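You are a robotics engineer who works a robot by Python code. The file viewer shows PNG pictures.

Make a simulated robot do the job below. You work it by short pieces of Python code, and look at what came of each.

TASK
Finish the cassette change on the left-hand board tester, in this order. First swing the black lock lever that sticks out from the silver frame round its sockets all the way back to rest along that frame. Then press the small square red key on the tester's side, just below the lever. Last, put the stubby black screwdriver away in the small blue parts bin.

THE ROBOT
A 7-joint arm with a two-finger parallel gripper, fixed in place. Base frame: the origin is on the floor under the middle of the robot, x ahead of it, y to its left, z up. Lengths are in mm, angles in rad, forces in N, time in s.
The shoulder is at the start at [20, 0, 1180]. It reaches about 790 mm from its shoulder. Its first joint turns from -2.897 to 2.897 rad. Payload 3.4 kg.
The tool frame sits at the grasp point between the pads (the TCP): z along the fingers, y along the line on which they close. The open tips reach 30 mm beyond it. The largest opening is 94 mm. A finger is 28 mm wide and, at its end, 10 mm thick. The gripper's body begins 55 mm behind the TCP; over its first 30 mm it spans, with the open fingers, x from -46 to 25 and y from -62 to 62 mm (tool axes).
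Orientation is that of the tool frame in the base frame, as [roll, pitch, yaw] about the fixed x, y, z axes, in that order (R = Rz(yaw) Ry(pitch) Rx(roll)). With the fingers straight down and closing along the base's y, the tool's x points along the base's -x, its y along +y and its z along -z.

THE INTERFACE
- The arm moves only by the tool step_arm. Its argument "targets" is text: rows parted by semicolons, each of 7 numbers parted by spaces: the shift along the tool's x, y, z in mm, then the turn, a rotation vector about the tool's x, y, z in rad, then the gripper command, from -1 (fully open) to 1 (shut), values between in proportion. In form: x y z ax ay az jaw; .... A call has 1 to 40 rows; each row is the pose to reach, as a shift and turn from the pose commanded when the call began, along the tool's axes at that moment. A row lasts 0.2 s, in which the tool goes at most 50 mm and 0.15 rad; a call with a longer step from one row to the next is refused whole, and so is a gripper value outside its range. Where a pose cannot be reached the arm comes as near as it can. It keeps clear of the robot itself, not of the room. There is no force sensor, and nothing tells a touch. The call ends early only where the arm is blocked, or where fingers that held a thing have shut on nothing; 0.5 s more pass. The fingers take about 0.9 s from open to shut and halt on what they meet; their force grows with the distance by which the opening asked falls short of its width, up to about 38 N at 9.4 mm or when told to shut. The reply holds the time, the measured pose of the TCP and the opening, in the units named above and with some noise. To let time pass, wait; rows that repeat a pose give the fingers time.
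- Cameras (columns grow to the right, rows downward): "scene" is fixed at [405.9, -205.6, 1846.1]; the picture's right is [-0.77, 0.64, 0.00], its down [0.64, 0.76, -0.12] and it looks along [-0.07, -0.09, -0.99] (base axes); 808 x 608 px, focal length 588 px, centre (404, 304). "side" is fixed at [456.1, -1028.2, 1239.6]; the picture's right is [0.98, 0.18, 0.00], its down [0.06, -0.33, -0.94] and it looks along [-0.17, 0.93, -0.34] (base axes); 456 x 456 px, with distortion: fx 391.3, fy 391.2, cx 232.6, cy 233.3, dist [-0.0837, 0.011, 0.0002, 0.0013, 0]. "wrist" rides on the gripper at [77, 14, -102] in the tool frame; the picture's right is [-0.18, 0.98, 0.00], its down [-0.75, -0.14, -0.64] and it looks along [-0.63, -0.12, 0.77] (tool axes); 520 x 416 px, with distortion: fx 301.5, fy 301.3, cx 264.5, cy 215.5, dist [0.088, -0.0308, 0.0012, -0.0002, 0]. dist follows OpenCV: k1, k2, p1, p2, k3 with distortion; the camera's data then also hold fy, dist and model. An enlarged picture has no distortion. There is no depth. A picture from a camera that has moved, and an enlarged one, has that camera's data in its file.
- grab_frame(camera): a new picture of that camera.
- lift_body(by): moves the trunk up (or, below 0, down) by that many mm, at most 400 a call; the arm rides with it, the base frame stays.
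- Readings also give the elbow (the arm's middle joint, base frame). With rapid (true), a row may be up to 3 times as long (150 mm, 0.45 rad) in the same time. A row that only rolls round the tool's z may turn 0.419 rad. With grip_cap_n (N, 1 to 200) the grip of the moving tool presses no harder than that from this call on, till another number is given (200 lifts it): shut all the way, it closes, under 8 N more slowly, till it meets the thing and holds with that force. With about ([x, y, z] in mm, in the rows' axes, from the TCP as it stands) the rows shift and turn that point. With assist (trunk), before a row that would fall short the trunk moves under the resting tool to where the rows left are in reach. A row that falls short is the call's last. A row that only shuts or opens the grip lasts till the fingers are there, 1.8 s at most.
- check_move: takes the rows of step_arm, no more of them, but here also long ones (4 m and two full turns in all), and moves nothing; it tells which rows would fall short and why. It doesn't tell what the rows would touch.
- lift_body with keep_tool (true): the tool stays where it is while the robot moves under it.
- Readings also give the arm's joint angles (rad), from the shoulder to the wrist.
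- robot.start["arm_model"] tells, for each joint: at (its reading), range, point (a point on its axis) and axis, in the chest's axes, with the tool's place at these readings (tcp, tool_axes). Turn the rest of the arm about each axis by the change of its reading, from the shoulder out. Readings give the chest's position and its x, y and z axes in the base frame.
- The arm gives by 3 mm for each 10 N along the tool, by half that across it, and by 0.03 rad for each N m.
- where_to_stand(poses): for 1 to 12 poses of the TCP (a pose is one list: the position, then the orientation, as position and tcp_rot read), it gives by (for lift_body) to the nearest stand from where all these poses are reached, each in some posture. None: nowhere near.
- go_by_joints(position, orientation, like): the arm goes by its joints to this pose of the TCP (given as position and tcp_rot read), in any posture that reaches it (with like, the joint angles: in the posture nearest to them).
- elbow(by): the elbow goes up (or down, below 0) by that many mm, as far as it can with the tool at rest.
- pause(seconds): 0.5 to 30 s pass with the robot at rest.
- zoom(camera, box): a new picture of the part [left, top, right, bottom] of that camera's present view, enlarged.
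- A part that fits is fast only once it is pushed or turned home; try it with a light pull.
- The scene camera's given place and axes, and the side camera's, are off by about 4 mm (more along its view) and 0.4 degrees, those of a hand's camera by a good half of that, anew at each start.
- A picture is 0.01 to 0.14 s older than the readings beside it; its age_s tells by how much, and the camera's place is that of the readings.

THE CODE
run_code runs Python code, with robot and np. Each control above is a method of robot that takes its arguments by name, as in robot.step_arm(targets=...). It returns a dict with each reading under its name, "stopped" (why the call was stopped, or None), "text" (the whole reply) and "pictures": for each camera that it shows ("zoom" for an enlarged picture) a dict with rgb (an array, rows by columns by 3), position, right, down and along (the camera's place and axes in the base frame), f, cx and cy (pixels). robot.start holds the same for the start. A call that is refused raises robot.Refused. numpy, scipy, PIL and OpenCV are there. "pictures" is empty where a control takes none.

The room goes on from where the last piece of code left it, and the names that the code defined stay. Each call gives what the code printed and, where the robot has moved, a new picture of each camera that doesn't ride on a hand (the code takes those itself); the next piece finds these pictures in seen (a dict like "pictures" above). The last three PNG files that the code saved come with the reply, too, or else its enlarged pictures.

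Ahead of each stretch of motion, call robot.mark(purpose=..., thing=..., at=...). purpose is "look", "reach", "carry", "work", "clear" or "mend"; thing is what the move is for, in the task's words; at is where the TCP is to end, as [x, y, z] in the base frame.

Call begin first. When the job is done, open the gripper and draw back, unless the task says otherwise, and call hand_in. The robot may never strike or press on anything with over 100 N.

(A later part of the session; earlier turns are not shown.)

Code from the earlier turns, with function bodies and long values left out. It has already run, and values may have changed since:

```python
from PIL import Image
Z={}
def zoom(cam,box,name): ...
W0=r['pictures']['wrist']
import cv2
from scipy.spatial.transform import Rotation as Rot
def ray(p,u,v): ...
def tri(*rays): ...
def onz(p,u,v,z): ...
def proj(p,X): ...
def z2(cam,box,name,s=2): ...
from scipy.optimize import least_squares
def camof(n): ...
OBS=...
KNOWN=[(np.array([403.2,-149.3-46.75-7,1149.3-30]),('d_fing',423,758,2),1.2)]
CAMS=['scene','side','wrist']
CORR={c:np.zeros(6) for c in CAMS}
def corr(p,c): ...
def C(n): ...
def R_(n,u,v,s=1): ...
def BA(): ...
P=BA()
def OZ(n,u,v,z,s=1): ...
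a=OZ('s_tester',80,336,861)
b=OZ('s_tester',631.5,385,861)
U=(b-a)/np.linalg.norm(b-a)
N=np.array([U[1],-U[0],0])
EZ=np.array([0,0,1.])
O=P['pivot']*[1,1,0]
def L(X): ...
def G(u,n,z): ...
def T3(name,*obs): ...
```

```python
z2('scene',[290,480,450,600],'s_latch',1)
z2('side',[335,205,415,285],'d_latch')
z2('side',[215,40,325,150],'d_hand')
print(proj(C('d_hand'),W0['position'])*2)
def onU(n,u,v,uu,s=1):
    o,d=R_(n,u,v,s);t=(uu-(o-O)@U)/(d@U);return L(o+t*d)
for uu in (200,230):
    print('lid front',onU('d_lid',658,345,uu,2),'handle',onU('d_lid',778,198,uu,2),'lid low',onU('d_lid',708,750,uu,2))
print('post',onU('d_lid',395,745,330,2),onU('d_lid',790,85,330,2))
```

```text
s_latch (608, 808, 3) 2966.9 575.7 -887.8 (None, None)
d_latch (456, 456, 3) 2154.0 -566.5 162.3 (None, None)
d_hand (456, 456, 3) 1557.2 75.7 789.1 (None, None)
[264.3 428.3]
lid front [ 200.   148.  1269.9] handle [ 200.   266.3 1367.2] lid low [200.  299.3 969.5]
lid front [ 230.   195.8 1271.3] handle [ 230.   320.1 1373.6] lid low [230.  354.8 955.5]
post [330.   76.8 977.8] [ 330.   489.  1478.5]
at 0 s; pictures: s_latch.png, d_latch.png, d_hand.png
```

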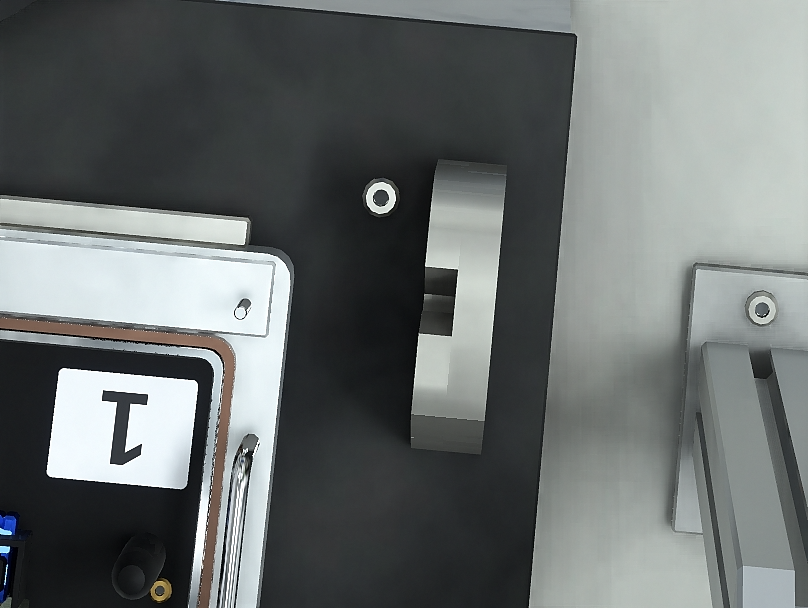

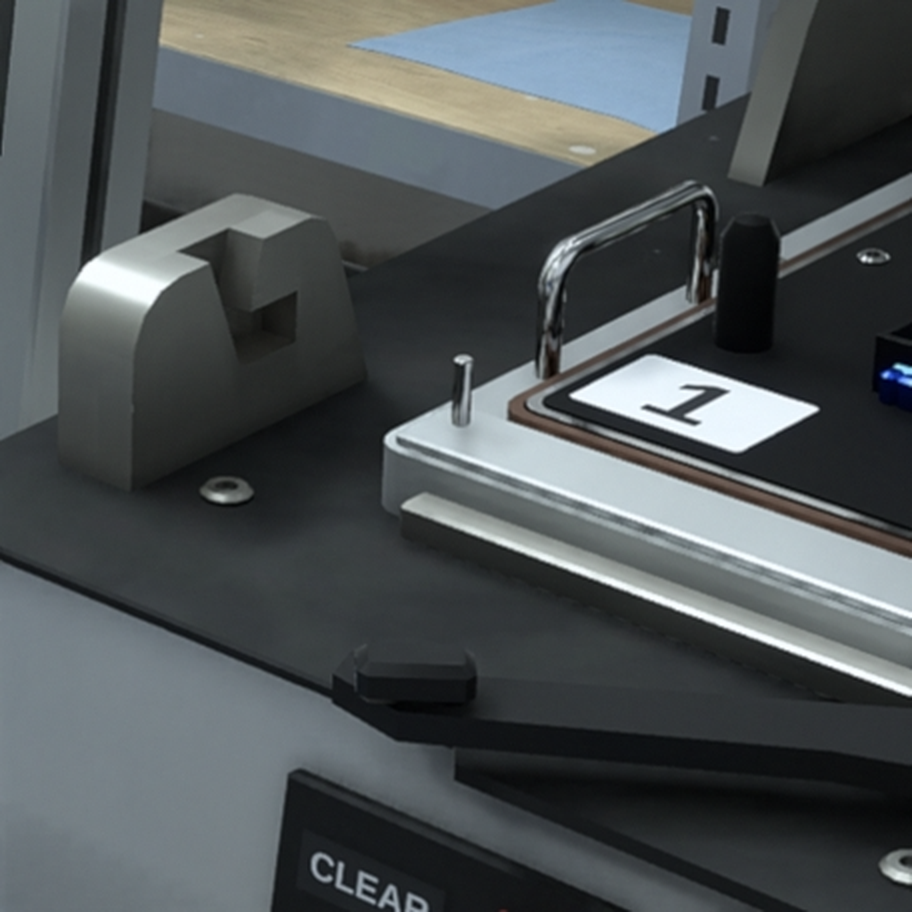

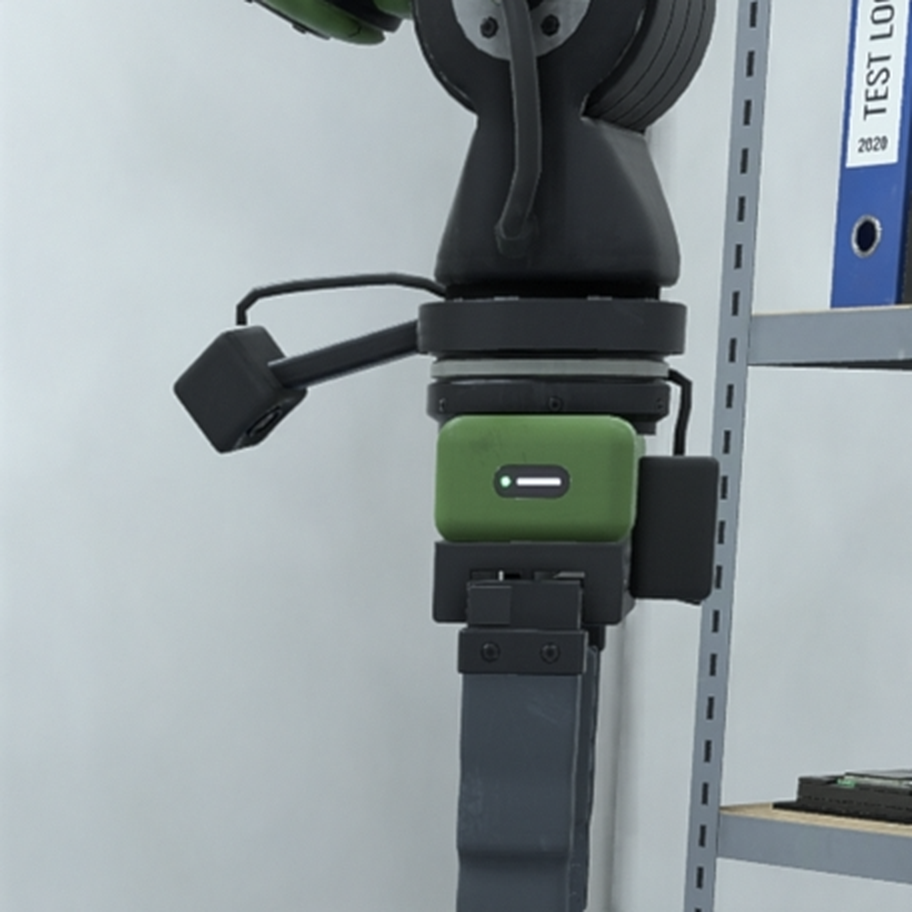

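```python
T3('latch notch',('s_latch',458,268,1),('d_latch',182,251,2))
T3('latch notch2',('s_latch',453,335,1),('d_latch',230,229,2))
T3('label a',('s_latch',60,368,1),('d_latch',742,453,2))
T3('label b',('s_latch',47,476,1),('d_latch',820,408,2))
T3('label c',('s_latch',188,489,1),('d_latch',650,353,2))
T3('label d',('s_latch',199,380,1),('d_latch',568,396,2))
T3('pin',('s_latch',241,313,1),('d_latch',463,358,2))
T3('bar',('s_latch',250,218,1),('d_latch',402,507,2))
AM=robot.start['arm_model']
def fk(q):
    T=np.eye(4);pts=[]
    for i in range(7):
        p=np.array(AM['point'][i]);a=np.array(AM['axis'][i]);a=a/np.linalg.norm(a)
        pts.append((T@np.r_[p,1])[:3])
        R=Rot.from_rotvec(a*(q[i]-AM['at'][i])).as_matrix();M=np.eye(4);M[:3,:3]=R;M[:3,3]=p-R@p;T=T@M
    return (T@np.r_[AM['tcp'],1])[:3],T[:3,:3]@np.array(AM['tool_axes']).T,pts
for q4 in (0.04,0.3,0.5,0.7,0.9,1.2):
    q=list(AM['at']);q[3]=q4;pp=fk(q)[2];print(q4,np.linalg.norm(pp[5]-pp[1]))
R0=np.diag([-1.,1,-1])
def ori(yaw,tilt,lean=0):
    return Rot.from_euler('z',yaw,degrees=True).as_matrix()@Rot.from_euler('x',lean,degrees=True).as_matrix()@Rot.from_euler('y',-tilt,degrees=True).as_matrix()@R0
def rd(r): return np.array(r['position'],float),Rot.from_euler('xyz',r['tcp_rot']).as_matrix()
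CMD=list(rd(robot.start))+[-1.0]
def rows(poses):
    p0,Rc=CMD[0],CMD[1];out=[]
    for p,R,j in poses:
        d=Rc.T@(p-p0);a=Rot.from_matrix(Rc.T@R).as_rotvec()
        out.append(' '.join('%.2f'%v for v in d)+' '+' '.join('%.4f'%v for v in a)+' %.3f'%j)
    return '; '.join(out)
def tip2tcp(t,R): return t-30*R[:,2]
SL=np.radians(7)
NS=np.cos(SL)*N+np.sin(SL)*EZ; AX=-np.sin(SL)*N+np.cos(SL)*EZ
PL0=G(0,2.3,867.4)   # hinge axis on the plate
def lever_pose(ang,gap,yaw,h=12.8,r=105,tilt=28):
    a=np.radians(ang);er=np.cos(a)*U-np.sin(a)*NS;et=np.sin(a)*U+np.cos(a)*NS
    R=ori(yaw,tilt);t=PL0+r*er-(10.4+10+gap)*et+h*AX
    return tip2tcp(t,R),R,1.0
ps=[lever_pose(34.5,12,-10.5),lever_pose(34.5,0,-10.5),lever_pose(17,0,-25),lever_pose(0,0,-39)]
for p in ps: print(p[0],L(p[0]+30*p[1][:,2]))
Rk=ori(10,50);pk=(tip2tcp(G(60,-66,812),Rk),Rk,1)
print(robot.check_move(targets=rows(ps+[(pk[0]-40*N+30*EZ,Rk,1),pk]))['text'])
```

```text
latch notch [589.  -37.  921.1] [224.2  13.7 921.1] [0.9, 0.9]
latch notch2 [601.7 -23.4 922.9] [224.9  32.3 922.9] [0.4, 0.4]
label a [705.5 -88.8 898.8] [105.2  59.2 898.8] [0.4, 0.4]
label b [726.5 -67.2 902.9] [105.6  89.4 902.9] [0.1, 0.1]
label c [696.2 -36.7 902.9] [148.6  89.6 902.9] [0.1, 0.1]
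label d [674.7 -58.6 898.9] [148.3  58.9 898.9] [0.2, 0.2]
pin [649.4 -67.2 909.5] [160.2  34.9 909.5] [0.0, 0.0]
bar [637.2 -83.3 878.7] [157.4  15.  878.7] [0.3, 0.3]
0.04 577.4063770002539
0.3 580.0697900599932
0.5 575.5536832378396
0.7 565.3759811195382
0.9 549.6433116449374
1.2 516.0068983171673
[ 616.2 -214.4  896.1] [ 68.2 -84.8 869.6]
[ 618.3 -202.6  897.3] [ 75.  -75.  870.8]
[ 623.9 -167.1  900.5] [ 94.4 -49.1 874. ]
[ 639.1 -135.8  904.1] [105.  -19.5 877.6]
every row is in reach
at 0 s; pictures: scene, side
```

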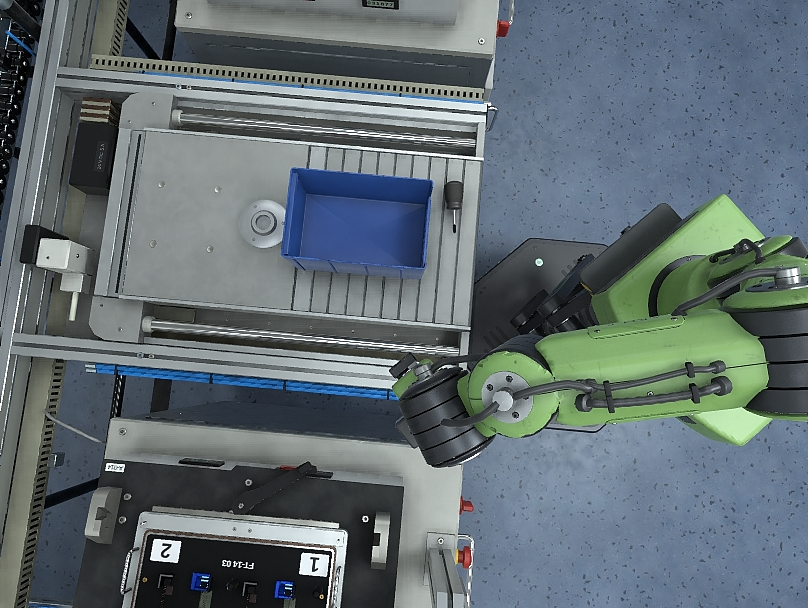

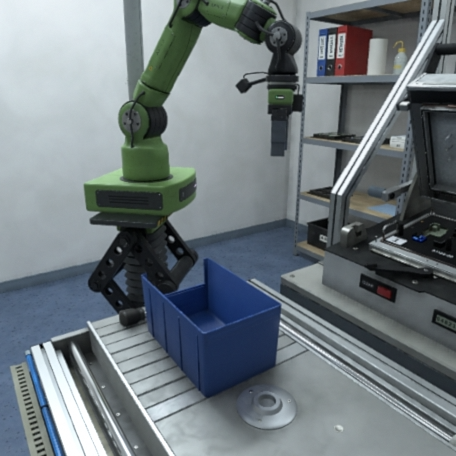

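```python
from scipy.interpolate import CubicSpline, PchipInterpolator
from scipy.spatial.transform import RotationSpline
def path(wps,v=38,w=0.11,start=None,ease=(1,1)):
    """smooth path through waypoints (p,R,jaw), eased at its ends"""
    W=[tuple(start or CMD)]+list(wps)
    s=[0]
    for a,b in zip(W,W[1:]):
        s.append(s[-1]+max(np.linalg.norm(b[0]-a[0])/v,Rot.from_matrix(a[1].T@b[1]).magnitude()/w,1e-3))
    s=np.array(s)
    Lp=np.array([L(x[0]) for x in W]);ps=PchipInterpolator(s,Lp)
    rv=PchipInterpolator(s,np.array([Rot.from_matrix(W[0][1].T@x[1]).as_rotvec() for x in W]))
    ss=np.linspace(0,s[-1],600);pp=ps(ss);rr=Rot.from_rotvec(rv(ss))
    c=np.r_[0,np.cumsum(np.maximum(np.maximum(np.linalg.norm(np.diff(pp,axis=0),axis=1)/v,(rr[:-1].inv()*rr[1:]).magnitude()/w),1e-9))]
    n=1
    while True:
        k=np.arange(n);sp=np.ones(n)
        if ease[0]: sp=np.minimum(sp,(k+1)/3)
        if ease[1]: sp=np.minimum(sp,(n-k)/3.5)
        if sp.sum()>=c[-1]:break
        n+=1
    t=np.interp(np.cumsum(sp)/sp.sum()*c[-1],c,ss)
    return [(G(*ps(x)),W[0][1]@Rot.from_rotvec(rv(x)).as_matrix(),float(np.interp(x,s,[q[2] for q in W]))) for x in t]
LAST={}
def go(poses,**kw):
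    r=robot.step_arm(targets=rows(poses),**kw)
    p,R=rd(r);LAST.update(r=r,p=p,R=R)
    CMD[:]=list(poses[-1])
    print(len(poses),'rows;',r['text'])
    print('stopped',r['stopped'],'| err (u,n,z)',L(p)-L(CMD[0]),'rot err deg',np.degrees(Rot.from_matrix(CMD[1].T@R).as_rotvec()),'| tip',L(p+30*R[:,2]))
    if r['stopped']: CMD[0],CMD[1]=p,R
    return r
pre=lever_pose(34.5,12,-10.5)
app=(pre[0]+np.array([-30,-2,48]),pre[1],1.0)
pl=path([app])
print(robot.check_move(targets=rows(pl))['text'])
robot.mark(purpose='reach',thing='black lock lever',at=[float(x) for x in pre[0]])
r=go(pl)
W1=robot.grab_frame(camera='wrist')['pictures']['wrist'];Z['w1']=W1
Image.fromarray(W1['rgb']).resize((1040,832),Image.LANCZOS).save('w1.png')
z2('side',[335,215,435,315],'d_a1');
```

```text
every row is in reach
10 rows; time_s: 3.0
position: [584.5, -217.1, 945.0]
tcp_rot: [-3.139, 0.484, 2.963]
opening: 0.0
joint angles: [0.344, 1.131, -0.192, 1.236, -0.278, 0.279, -0.059]
elbow: [308.3, -111.3, 1286.1]
joints allow a turn about the tool's z of: [4.712, -4.363]
trunk travel left (down, up): [-299.0, 86.0]
chest position: [1.3, -0.2, 1178.4]
chest axes: [[1.0, 0.0, -0.002], [0.0, 1.0, 0.0], [0.002, 0.0, 1.0]]
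stopped None | err (u,n,z) [ 0.7 -1.7  0.9] rot err deg [ 0.   0.3 -0.2] | tip [  88.8 -109.2  918.4]
d_a1 (456, 456, 3) 1708.0 -449.2 85.9 (None, None)
at 3 s; pictures: scene, side, w1.png, d_a1.png
```

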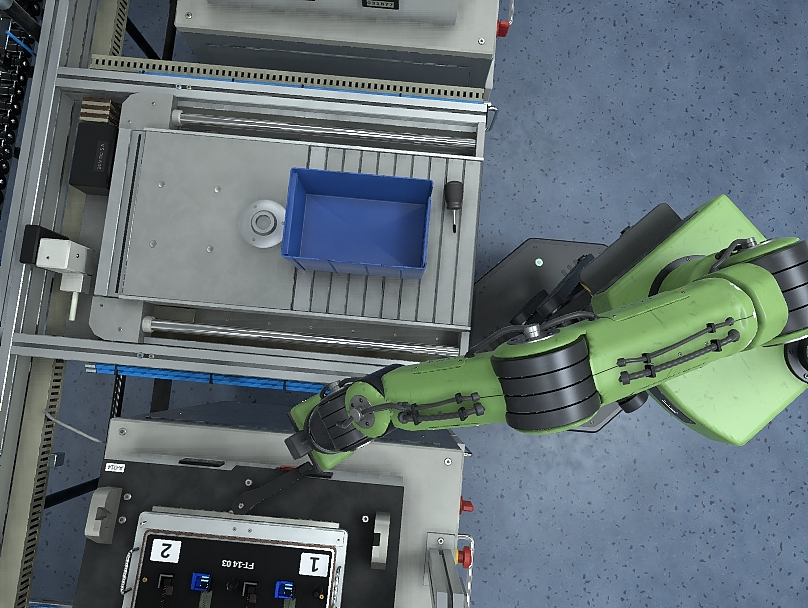

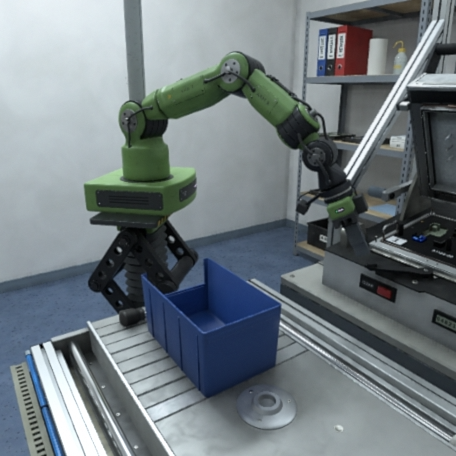

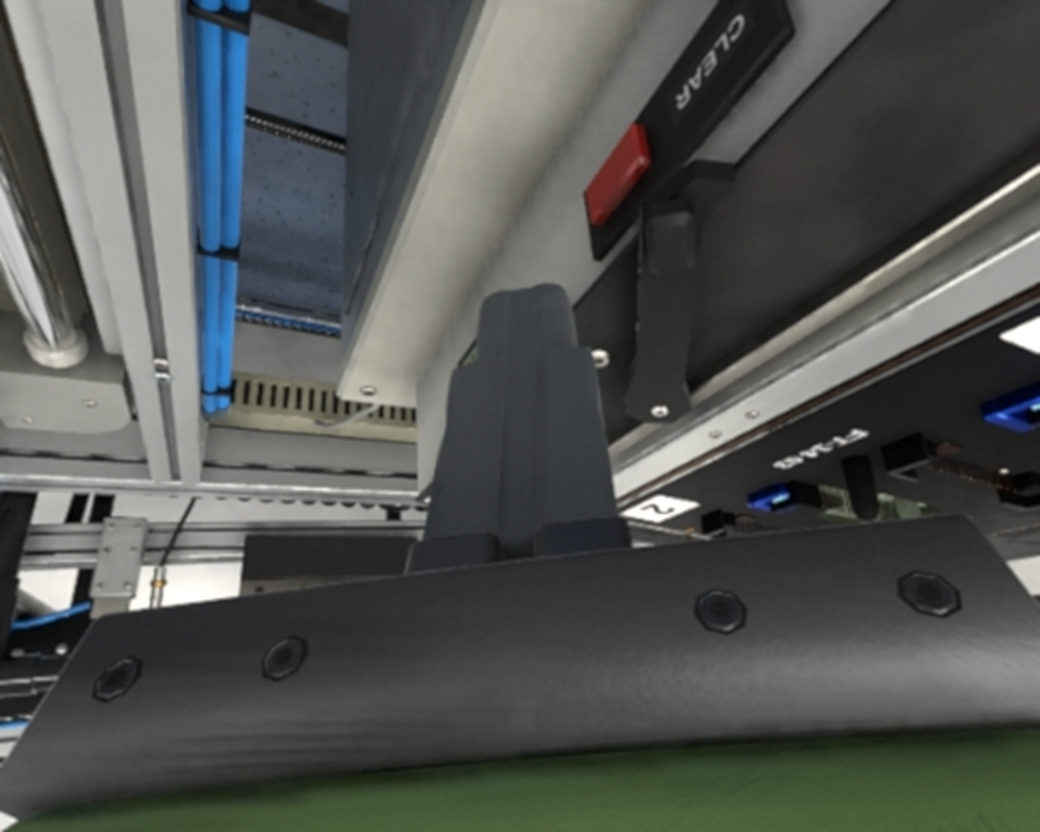

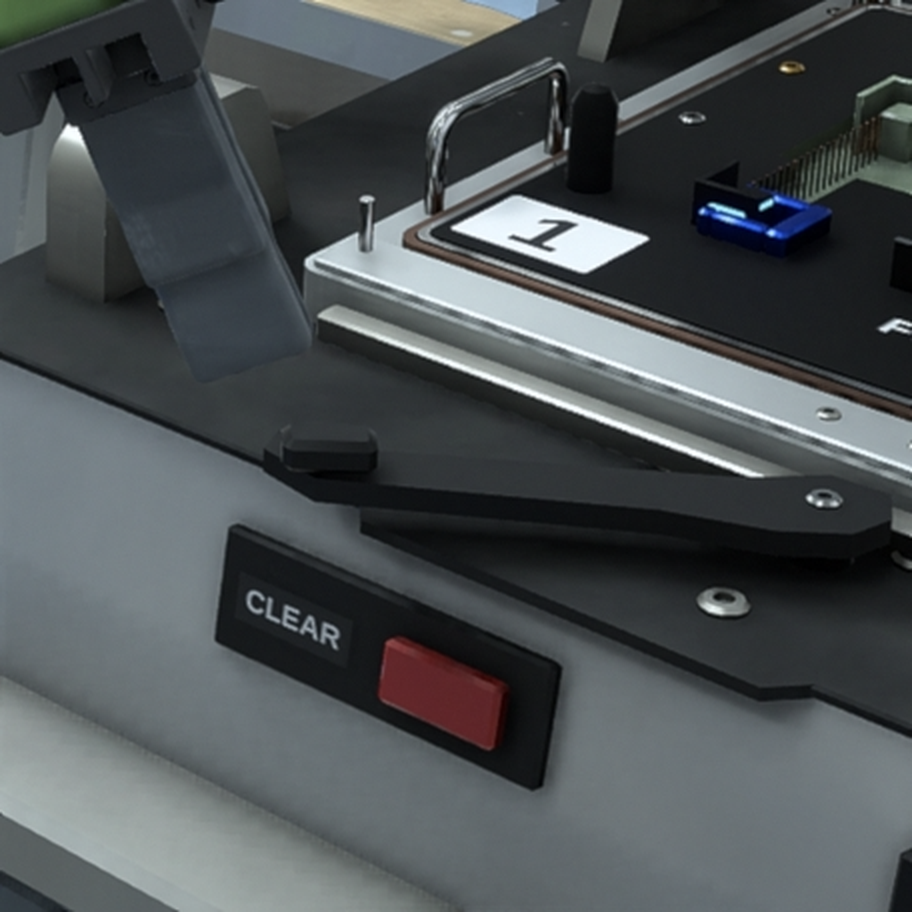

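```python
z2('wrist',[225,50,405,230],'w_a1')
p,R=LAST['p'],LAST['R']
for k in ('pivot','screw','fs1','fs2'):print(k,proj(C('w_a1'),P[k])*2)
print('fscrew',proj(C('w1'),P['fscrew'])*2)
for loc in [(14,-10,30),(14,0,30),(14,10,30),(-14,-10,30),(-14,10,30)]:
    X=p+R@np.array(loc);print(loc,'wrist',proj(C('w_a1'),X)*2,'side',proj(C('d_a1'),X)*2)
for nm,l in dict(BL=(76,-56.2,815.4),BR=(43.7,-55.9,814.3),TR=(44.6,-55.5,831.6)).items(): print(nm,proj(C('w_a1'),G(*l))*2)
im=Z['w_a1']['rgb'].astype(float)/255
Image.fromarray((im**0.6*255).astype('uint8')).resize((1040,834),Image.LANCZOS).save('w_a1.png')
```

```text
w_a1 (417, 520, 3) 713.0 143.2 383.0 (None, None)
pivot [589.2 713.9]
screw [443. 596.]
fs1 [719.  772.6]
fs2 [803.1 724. ]
fscrew [366.4 389.2]
(14, -10, 30) wrist [172.6 420.7] side [196.6 392. ]
(14, 0, 30) wrist [273.5 403.2] side [199.4 377.1]
(14, 10, 30) wrist [376.1 385.5] side [202.2 362.5]
(-14, -10, 30) wrist [231.9 651.6] side [309.9 356.8]
(-14, 10, 30) wrist [412.9 624. ] side [313.2 327.6]
BL [514.   53.2]
BR [410.1 197.1]
TR [426.9 273.2]
at 3 s; pictures: w_a1.png
```

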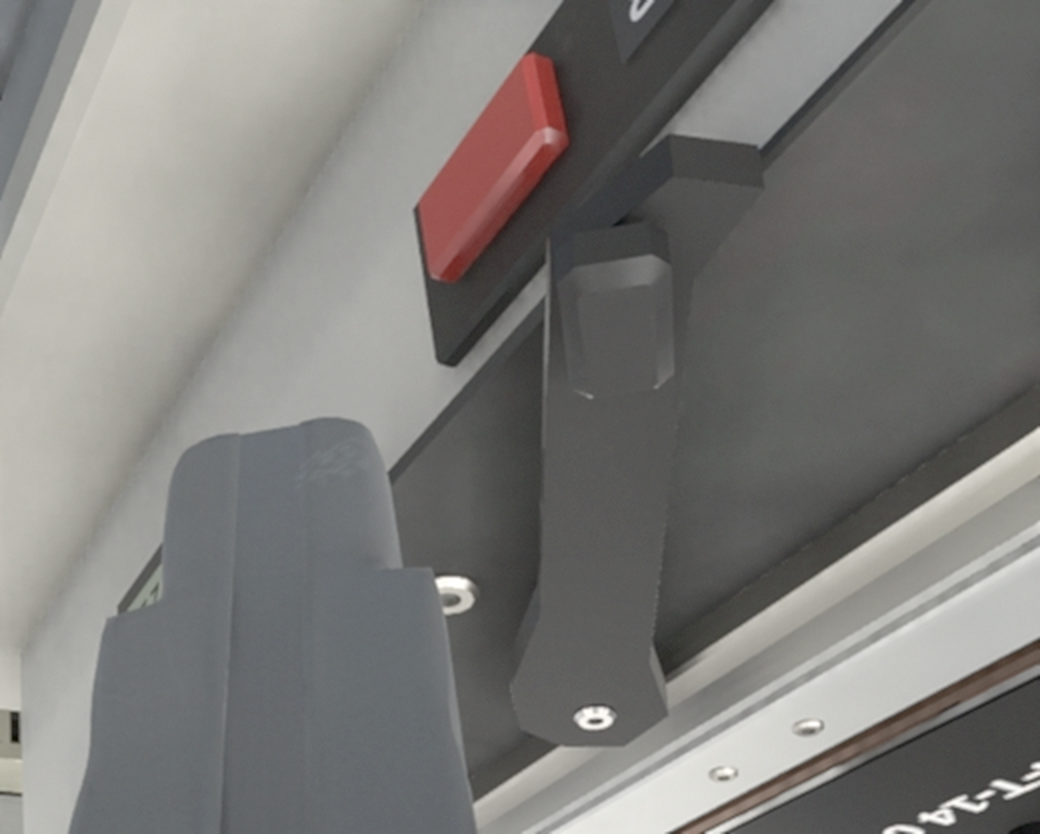

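```python
OBS['pivot'].append(('w_a1',594,717,2));OBS['screw'].append(('w_a1',451,598,2));OBS['fs1'].append(('w_a1',723,774,2));OBS['fs2'].append(('w_a1',808,727,2));OBS['fscrew'].append(('w1',368,391,2))
OBS['kBL']=[('d_lever2',285,522,2),('w_lever',505,268,2),('w_a1',526,56,2)]
OBS['kBR']=[('d_lever2',443,598,2),('w_lever',436,346,2),('w_a1',418,203,2)]
P=BA()
for k in ('pivot','screw','lscrew','tcorner','kBL','kBR'):print(k,L(P[k]))
SL=np.radians(7.5);NS=np.cos(SL)*N+np.sin(SL)*EZ; AX=-np.sin(SL)*N+np.cos(SL)*EZ
PL0=P['pivot']-AX*((P['pivot']-P['tcorner'])@AX);print('PL0',L(PL0))
def LV(X,ang=34.5):
    a=np.radians(ang);er=np.cos(a)*U-np.sin(a)*NS;et=np.sin(a)*U+np.cos(a)*NS;d=X-PL0
    return np.array([d@er,d@et,d@AX])
for k in ('pivot','screw','lscrew'):print(k,LV(P[k],0))
print(LV(T3('tip in',('s_lever',594,218,1),('w_lever',592,316,2),('w_a1',763,187,2))))
print(LV(T3('tip 2',('s_lever',586,183,1),('d_lever2',122,171,2),('w_a1',672,178,2))))
print(LV(T3('tip 2 low',('d_lever2',121,198,2),('w_a1',669,135,2))))
print(LV(T3('outer low',('d_lever2',194,243,2),('w_a1',549,238,2))))
print(LV(T3('knobtop',('s_lever',528,194,1),('d_lever2',215,146,2),('w_a1',619,343,2))))
print(LV(T3('bar',('s_latch',250,218,1),('d_latch',402,507,2)),0))
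T3('kTL',('d_lever2',296,446,2),('w_a1',540,130,2));T3('kTR',('d_lever2',453,510,2),('w_a1',432,275,2))
T3('keyplate TR',('d_lever2',538,478,2),('w_a1',437,361,2))
def onH(n,u,v,h,s=1):
    o,d=R_(n,u,v,s);return o+d*(h-(o-PL0)@AX)/(d@AX)
for uv in [(300,292),(400,237),(487,187),(540,224),(400,309),(275,381)]:print(uv,LV(onH('s_lever',*uv,17)))
print('frame edge',LV(onH('s_lever',704,498,19),0),LV(onH('s_lever',0,434,19),0))
```

```text
scene [ 0.7  1.8 -2.4] [-0.1  0.2  0. ]
side [ 2.6 -1.5 -2.2] [ 0.1  0.3 -0.2]
wrist [-1.2 -1.   3.9] [-0.   0.2 -0.1]
rms 0.25943507670779314 0.7975323123373677
pivot [ 738.4 -204.   887.5] [1.6 1.7 1.3]
screw [ 712.6 -224.5  868.6] [1.6 1.7 1.4]
fs1 [ 765.2 -182.4  894.9] [1.7 1.7 1.3]
fs2 [ 748.7 -165.5  894.4] [1.6 1.7 1.3]
lscrew [602.7 -60.2 873.6] [1.5 1.9 1.6]
tscrew [446.9 -25.6 764.6] [1.6 2.2 2.1]
tcorner [525.  -57.4 862.4] [1.4 1.9 1.6]
tbot [527.5 -57.4 762.6] [1.6 2.1 2. ]
pscrew [546.   70.4 767.3] [1.9 2.5 4. ]
fscrew [ 866.3 -444.5  762.4] [2.1 2.  1.7]
h1 [ 533.4 -594.7  802.5] [1.4 2.  1.7]
h2 [ 606.7 -667.6  802.8] [1.7 2.7 2.5]
h3 [ 454.5 -673.2  802. ] [1.4 2.3 2. ]
ds1 [ 461.2 -556.5  806.9] [1.4 2.1 1.8]
ds2 [ 422.1 -602.7  806.6] [1.4 2.2 1.9]
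ds3 [ 401.8 -545.8  806.8] [1.4 2.1 1.8]
r1 [ 598.9 -489.7  739.5] [1.7 2.2 2.9]
r2 [ 542.7 -432.8  739.9] [1.6 2.1 3.1]
b3 [ 272.6 -305.3  919.1] [1.9 2.6 2.6]
b4 [ 173.3 -406.7  922.3] [2.1 2.6 2.7]
kBL [ 645.2 -190.   816.5] [1.6 1.7 1.6]
kBR [ 668.4 -212.8  815.7] [1.6 1.7 1.5]
pivot [  0.6   0.8 887.5]
screw [  4.3 -31.8 868.6]
lscrew [198.2   6.9 873.6]
tcorner [255.2 -46.  862.4]
kBL [ 76.4 -55.  816.5]
kBR [ 43.9 -54.8 815.7]
PL0 [  0.6   3.3 868.9]
pivot [ 0.  -0.  18.8]
screw [  3.7 -34.8   4.3]
lscrew [197.6   4.1   4.2]
tip in [ 615.4 -165.7  879.7] [114.7 -58.9 879.7] [0.6, 0.4, 0.5]
[128.2  15.   18.8]
tip 2 [ 611.1 -175.5  877.6] [110.8 -68.8 877.6] [0.4, 0.3, 0.4]
[130.7   4.5  18. ]
tip 2 low [ 611.6 -174.8  871.6] [110.9 -68.  871.6] [0.1, 0.1]
[130.8   4.5  12. ]
outer low [ 622.5 -190.7  871. ] [ 92.  -71.5 871. ] [0.2, 0.2]
[117.3  -9.1  11.9]
knobtop [ 624.9 -184.8  887.6] [ 94.5 -65.7 887.6] [0.2, 0.1, 0.2]
[114.8  -1.2  27.6]
bar [637.4 -82.5 879.9] [157.8  15.6 879.9] [0.3, 0.3]
[157.2  13.6   9.3]
kTL [ 645.  -189.7  831.8] [ 76.8 -54.9 831.8] [0.1, 0.1]
kTR [ 667.7 -212.   832.7] [ 44.9 -54.7 832.7] [0.1, 0.1]
keyplate TR [ 679.8 -215.   841.3] [ 34.3 -48.3 841.3] [0.7, 0.7]
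(300, 292) [ 37.  -10.3  17. ]
(400, 237) [71.9 -9.7 17. ]
(487, 187) [102.9  -9.8  17. ]
(540, 224) [112.4   8.6  17. ]
(400, 309) [62.1  9.8 17. ]
(275, 381) [18.4  9.9 17. ]
frame edge [158.9  20.3  19. ] [-61.6  20.4  19. ]
at 3 s; pictures: none, as the robot has not moved
```

```python
def lp(ang,gap): return lever_pose(ang,gap-0.6,-41+(ang/34.5)*30.5,h=13.5,r=104)
pre=lp(34.5,8)
pl=path([(pre[0]+np.array([-6,-5,9]),pre[1],1.0),pre],v=22)
robot.mark(purpose='reach',thing='black lock lever',at=[float(x) for x in pre[0]])
r=go(pl)
n=13
sp=np.minimum(np.minimum(1,(np.arange(n)+1)/2.5),(n-np.arange(n))/3.5);s=np.cumsum(sp)/sp.sum()
tot=8+np.radians(34.5)*104+1.5
arc=[]
for x in s*tot:
    if x<8: arc.append(lp(34.5,8-x))
    else: arc.append(lp(34.5-np.degrees((x-8)/104),0))
print(robot.check_move(targets=rows(arc))['text'])
if not r['stopped'] and np.linalg.norm(LAST['p']-CMD[0])<3.5:
    robot.mark(purpose='work',thing='black lock lever',at=[float(x) for x in arc[-1][0]])
    r=go(arc)
z2('wrist',[225,50,405,230],'w_b1')
z2('side',[350,215,440,305],'d_b1')
z2('scene',[200,440,360,560],'s_b1',1);
```

```text
5 rows; time_s: 4.6
position: [616.5, -210.3, 900.8]
tcp_rot: [-3.139, 0.484, 2.963]
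opening: 0.0
joint angles: [0.333, 1.326, -0.154, 0.958, -0.236, 0.36, -0.016]
elbow: [320.0, -108.6, 1222.4]
joints allow a turn about the tool's z of: [5.061, -4.712]
trunk travel left (down, up): [-299.0, 86.0]
chest position: [1.5, -0.3, 1178.4]
chest axes: [[1.0, 0.0, -0.0021], [0.0, 1.0, 0.0001], [0.0021, -0.0001, 1.0]]
stopped None | err (u,n,z) [ 0.3 -2.1  2.7] rot err deg [ 0.   0.3 -0.2] | tip [ 70.9 -81.8 874.2]
every row is in reach
13 rows; time_s: 7.6
position: [639.6, -133.0, 907.8]
tcp_rot: [3.14, 0.485, 2.412]
opening: 0.0
joint angles: [0.066, 1.374, -0.087, 0.819, 0.239, 0.545, 0.497]
elbow: [341.9, -27.6, 1210.9]
joints allow a turn about the tool's z of: [3.316, -4.712]
trunk travel left (down, up): [-299.0, 86.0]
chest position: [1.6, 0.3, 1178.4]
chest axes: [[1.0, 0.0, -0.0022], [0.0, 1.0, -0.0005], [0.0022, 0.0005, 1.0]]
stopped None | err (u,n,z) [ 1.7 -1.2  1.4] rot err deg [-0.1  0.2  0.1] | tip [106.7 -17.8 881.3]
w_b1 (417, 520, 3) 713.0 143.2 383.0 (None, None)
d_b1 (456, 456, 3) 1891.0 -571.3 95.5 (None, None)
s_b1 (608, 808, 3) 2966.9 1030.2 -685.8 (None, None)
at 8 s; pictures: scene, side, w_b1.png, d_b1.png, s_b1.png
```

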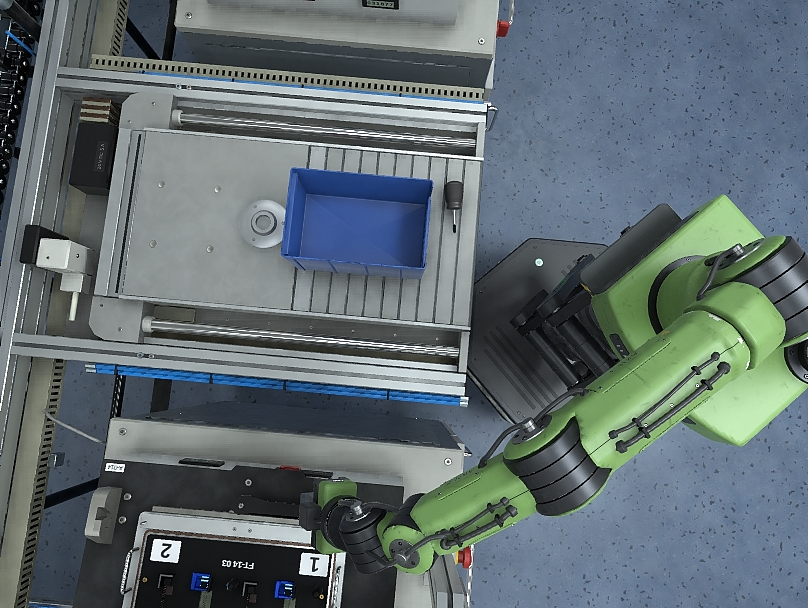

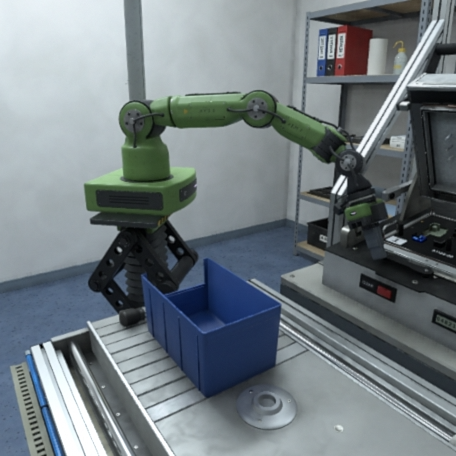

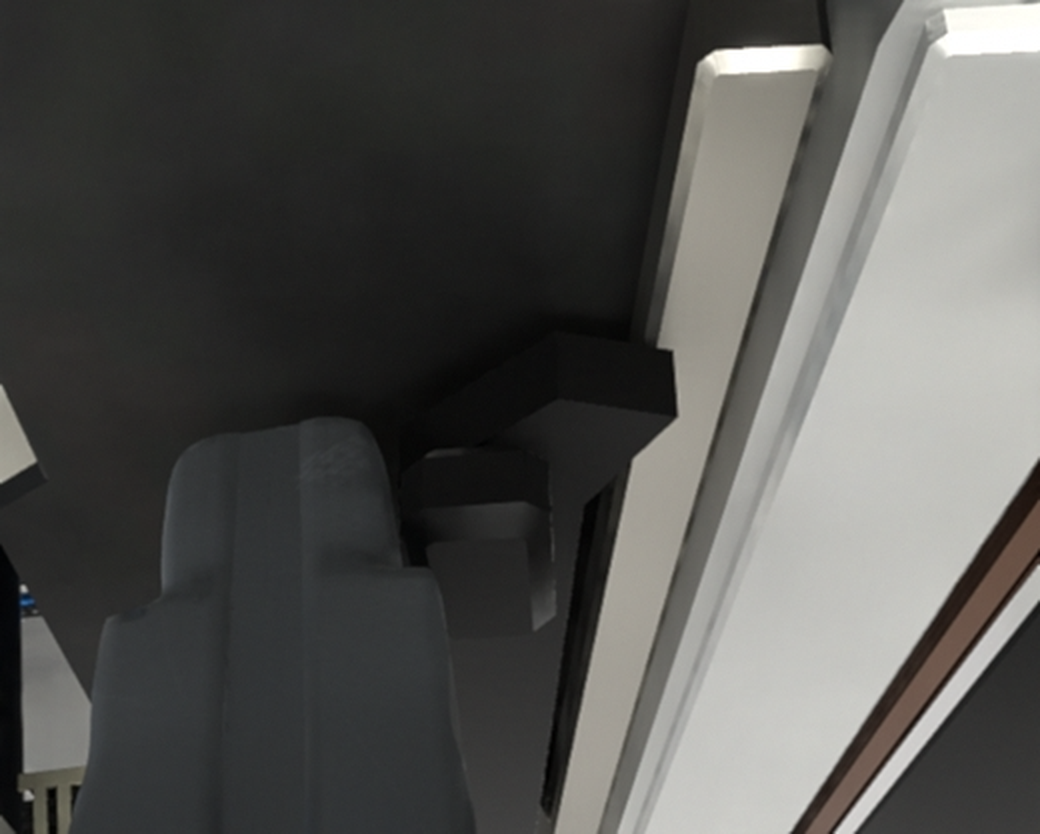

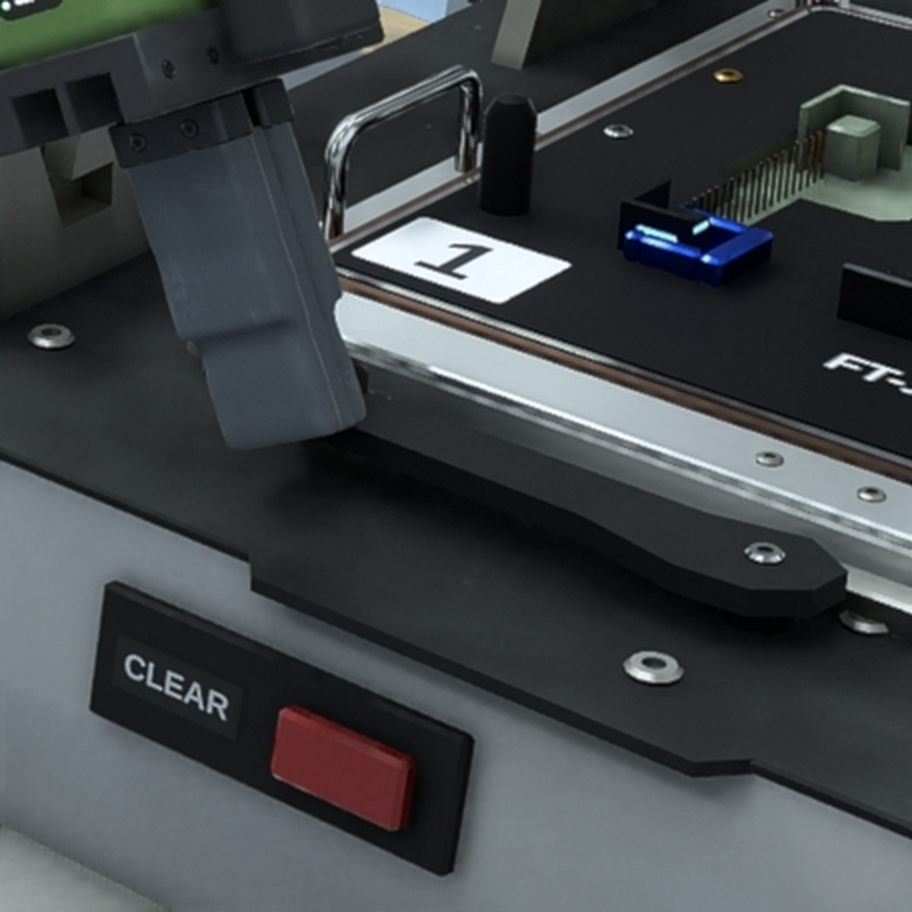

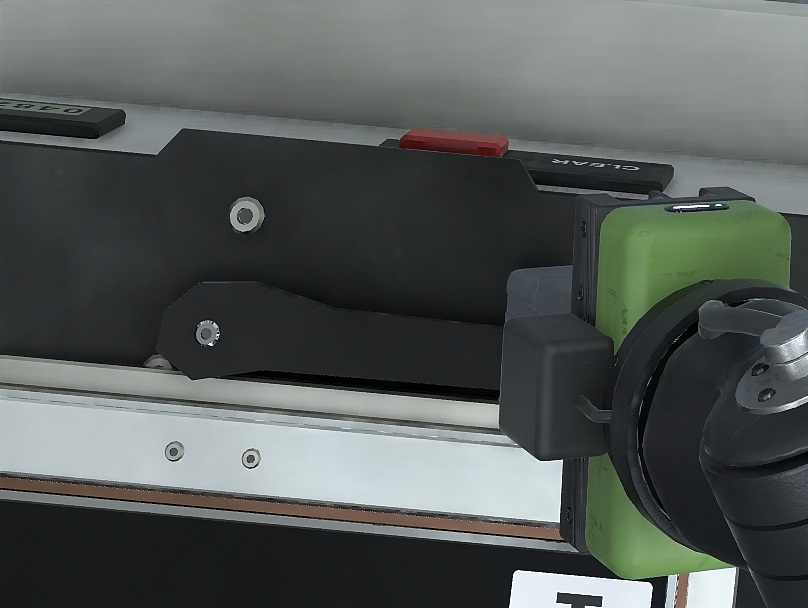

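```python
for uv in [(677,416),(559,399)]:print(uv,LV(onH('w_b1',*uv,18.2,2),0))
print('bar',LV(onH('w_b1',700,68,9.3,2),0),LV(onH('w_b1',830,57,9.3,2),0))
for uv in [(332,306),(500,326),(300,371),(498,388)]:print(uv,LV(onH('s_b1',*uv,18),0))
print(L(OZ('s_b1',403,136,832)),L(OZ('s_b1',504,143,832)))
print(L(CMD[0]+30*CMD[1][:,2]))
```

```text
(677, 416) [129.3  15.2  18.2]
(559, 399) [132.1   5.3  18.2]
bar [156.7  13.3   9.3] [157.   21.9   9.3]
(332, 306) [ 37.7 -11.2  18. ]
(500, 326) [91.  -9.8 18. ]
(300, 371) [30.5  8.9 18. ]
(498, 388) [92.8  8.6 18. ]
[ 44.6 -54.6 832. ] [ 78.5 -55.3 832. ]
[104.8 -16.6 879.9]
at 8 s; pictures: none, as the robot has not moved
```

```python
t=(CMD[0]+2.6*NS,CMD[1],1.0)
robot.mark(purpose='work',thing='black lock lever',at=[float(x) for x in t[0]])
r=go([t])
z2('wrist',[225,50,405,230],'w_b2')
z2('scene',[200,440,360,560],'s_b2',1);
```

```text
1 rows; time_s: 8.0
position: [640.8, -130.3, 909.5]
tcp_rot: [3.141, 0.487, 2.413]
opening: 0.0
joint angles: [0.061, 1.377, -0.089, 0.81, 0.241, 0.55, 0.499]
elbow: [341.1, -23.9, 1208.0]
joints allow a turn about the tool's z of: [3.142, -4.712]
trunk travel left (down, up): [-299.0, 86.0]
chest position: [2.8, 0.6, 1179.4]
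chest axes: [[1.0, 0.0, -0.0022], [0.0, 1.0, -0.0005], [0.0022, 0.0005, 1.0]]
stopped None | err (u,n,z) [ 2.8 -1.   2.8] rot err deg [-0.   0.1  0. ] | tip [107.7 -15.  883. ]
w_b2 (417, 520, 3) 713.0 143.2 383.0 (None, None)
s_b2 (608, 808, 3) 2966.9 1030.2 -685.8 (None, None)
at 8 s; pictures: scene, side, w_b2.png, s_b2.png
```

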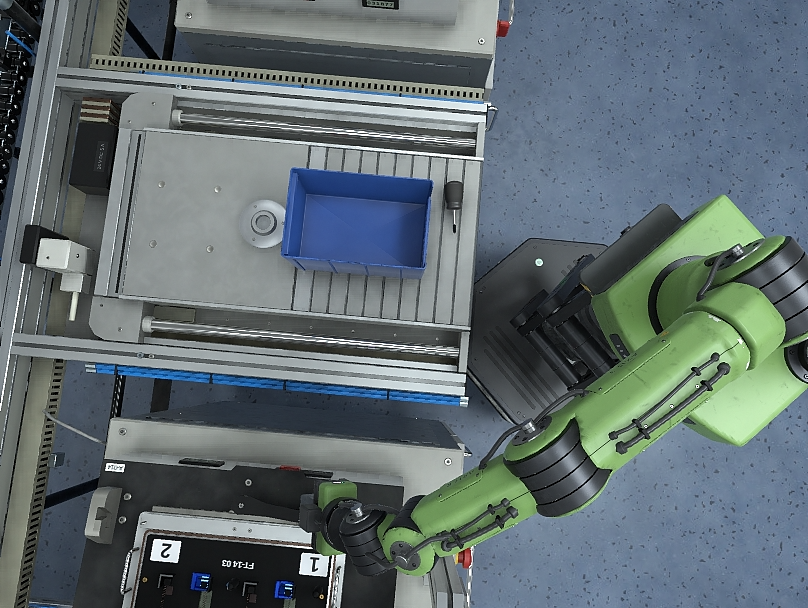

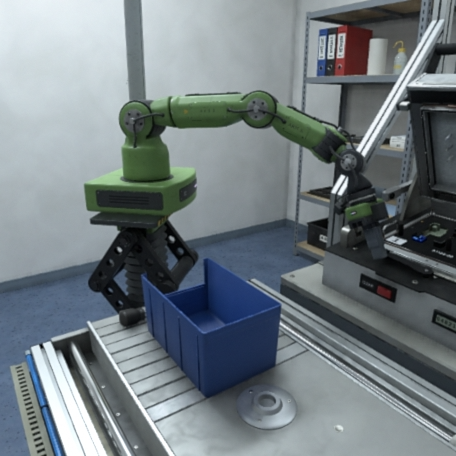

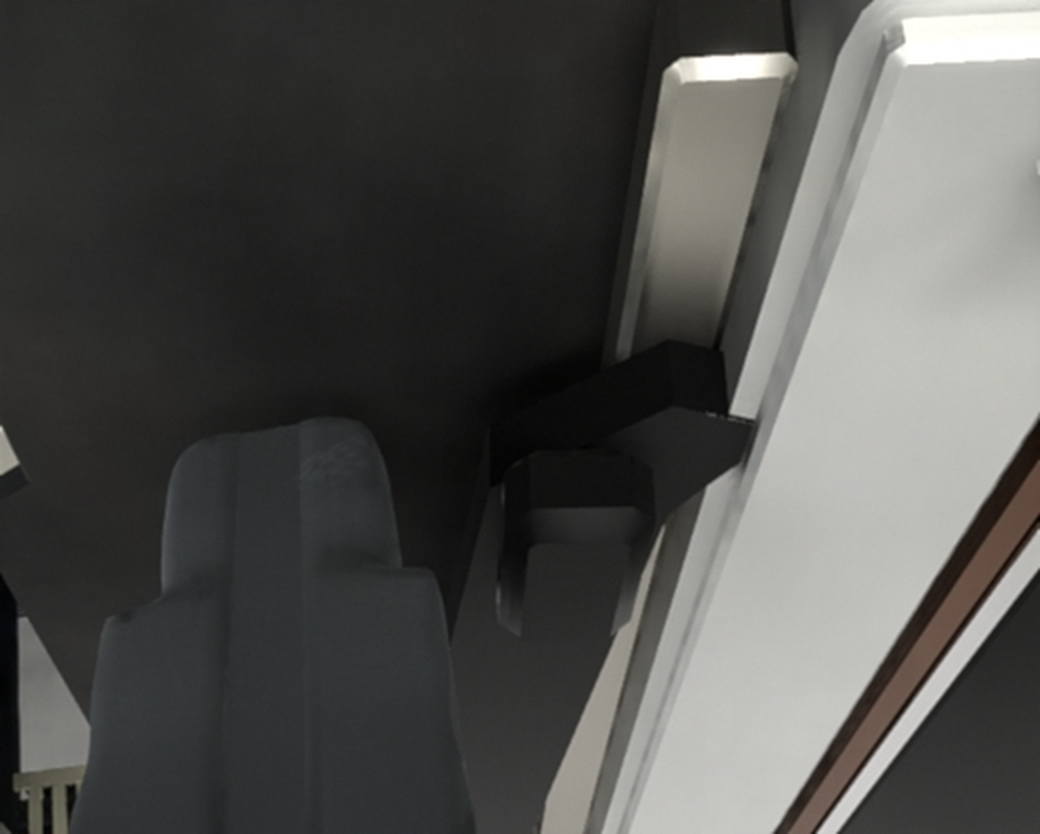

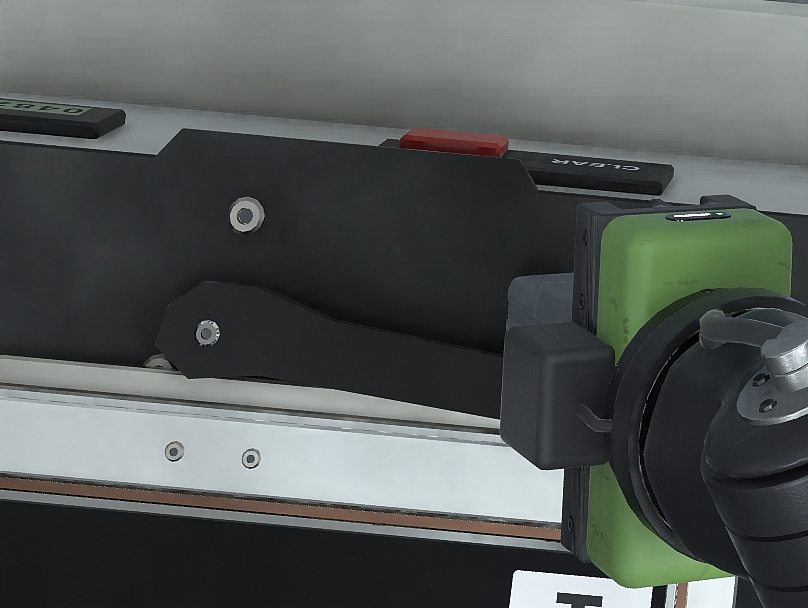

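```python
z2('wrist',[225,50,405,230],'w_b3')
z2('scene',[200,440,360,560],'s_b3',1)
x=LV(onH('w_b2',672,407,18.2,2),0);print(x,np.degrees(np.arctan2(x[1],x[0])-np.arctan2(4.5,130.7)))
print(np.abs(cv2.GaussianBlur(Z['s_b3']['rgb'].astype(float)-Z['s_b2']['rgb'],(0,0),2))[280:430,150:490].max())
# finger tip edge in the tool frame
p,R=LAST['p'],LAST['R']
for uv in [(270,428),(330,417),(372,437),(388,480),(400,567),(432,568),(200,441),(172,475),(162,598),(106,620)]:
    o,d=R_('w_b2',*uv,2);o=R.T@(o-p);d=R.T@d;print(uv,o+d*(14-o[0])/d[0])
Z['w0']=W0
p0,Rs=rd(robot.start)
for uv in [(90,617),(967,515)]:
    o,d=R_('w0',*uv,2);o=Rs.T@(o-p0);d=Rs.T@d;print('body',o+d*(25-o[0])/d[0])
```

```text
w_b3 (417, 520, 3) 713.0 143.2 383.0 (None, None)
s_b3 (608, 808, 3) 2966.9 1030.2 -685.8 (None, None)
[129.3  17.2  18.2] 5.6190730498339745
1.2033150347872852
(270, 428) [14.  -0.6 26. ]
(330, 417) [14.   5.1 26.1]
(372, 437) [14.   8.8 20.8]
(388, 480) [14.   9.8 12.5]
(400, 567) [14.   9.9 -1.4]
(432, 568) [14.  12.4 -2.3]
(200, 441) [14.  -7.3 25.7]
(172, 475) [14.  -9.7 19.9]
(162, 598) [14.  -9.2 -0.5]
(106, 620) [ 14.  -13.7  -2.5]
body [ 25.  -47.3 -59.1]
body [ 25.   44.3 -59.2]
at 8 s; pictures: w_b3.png, s_b3.png
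```

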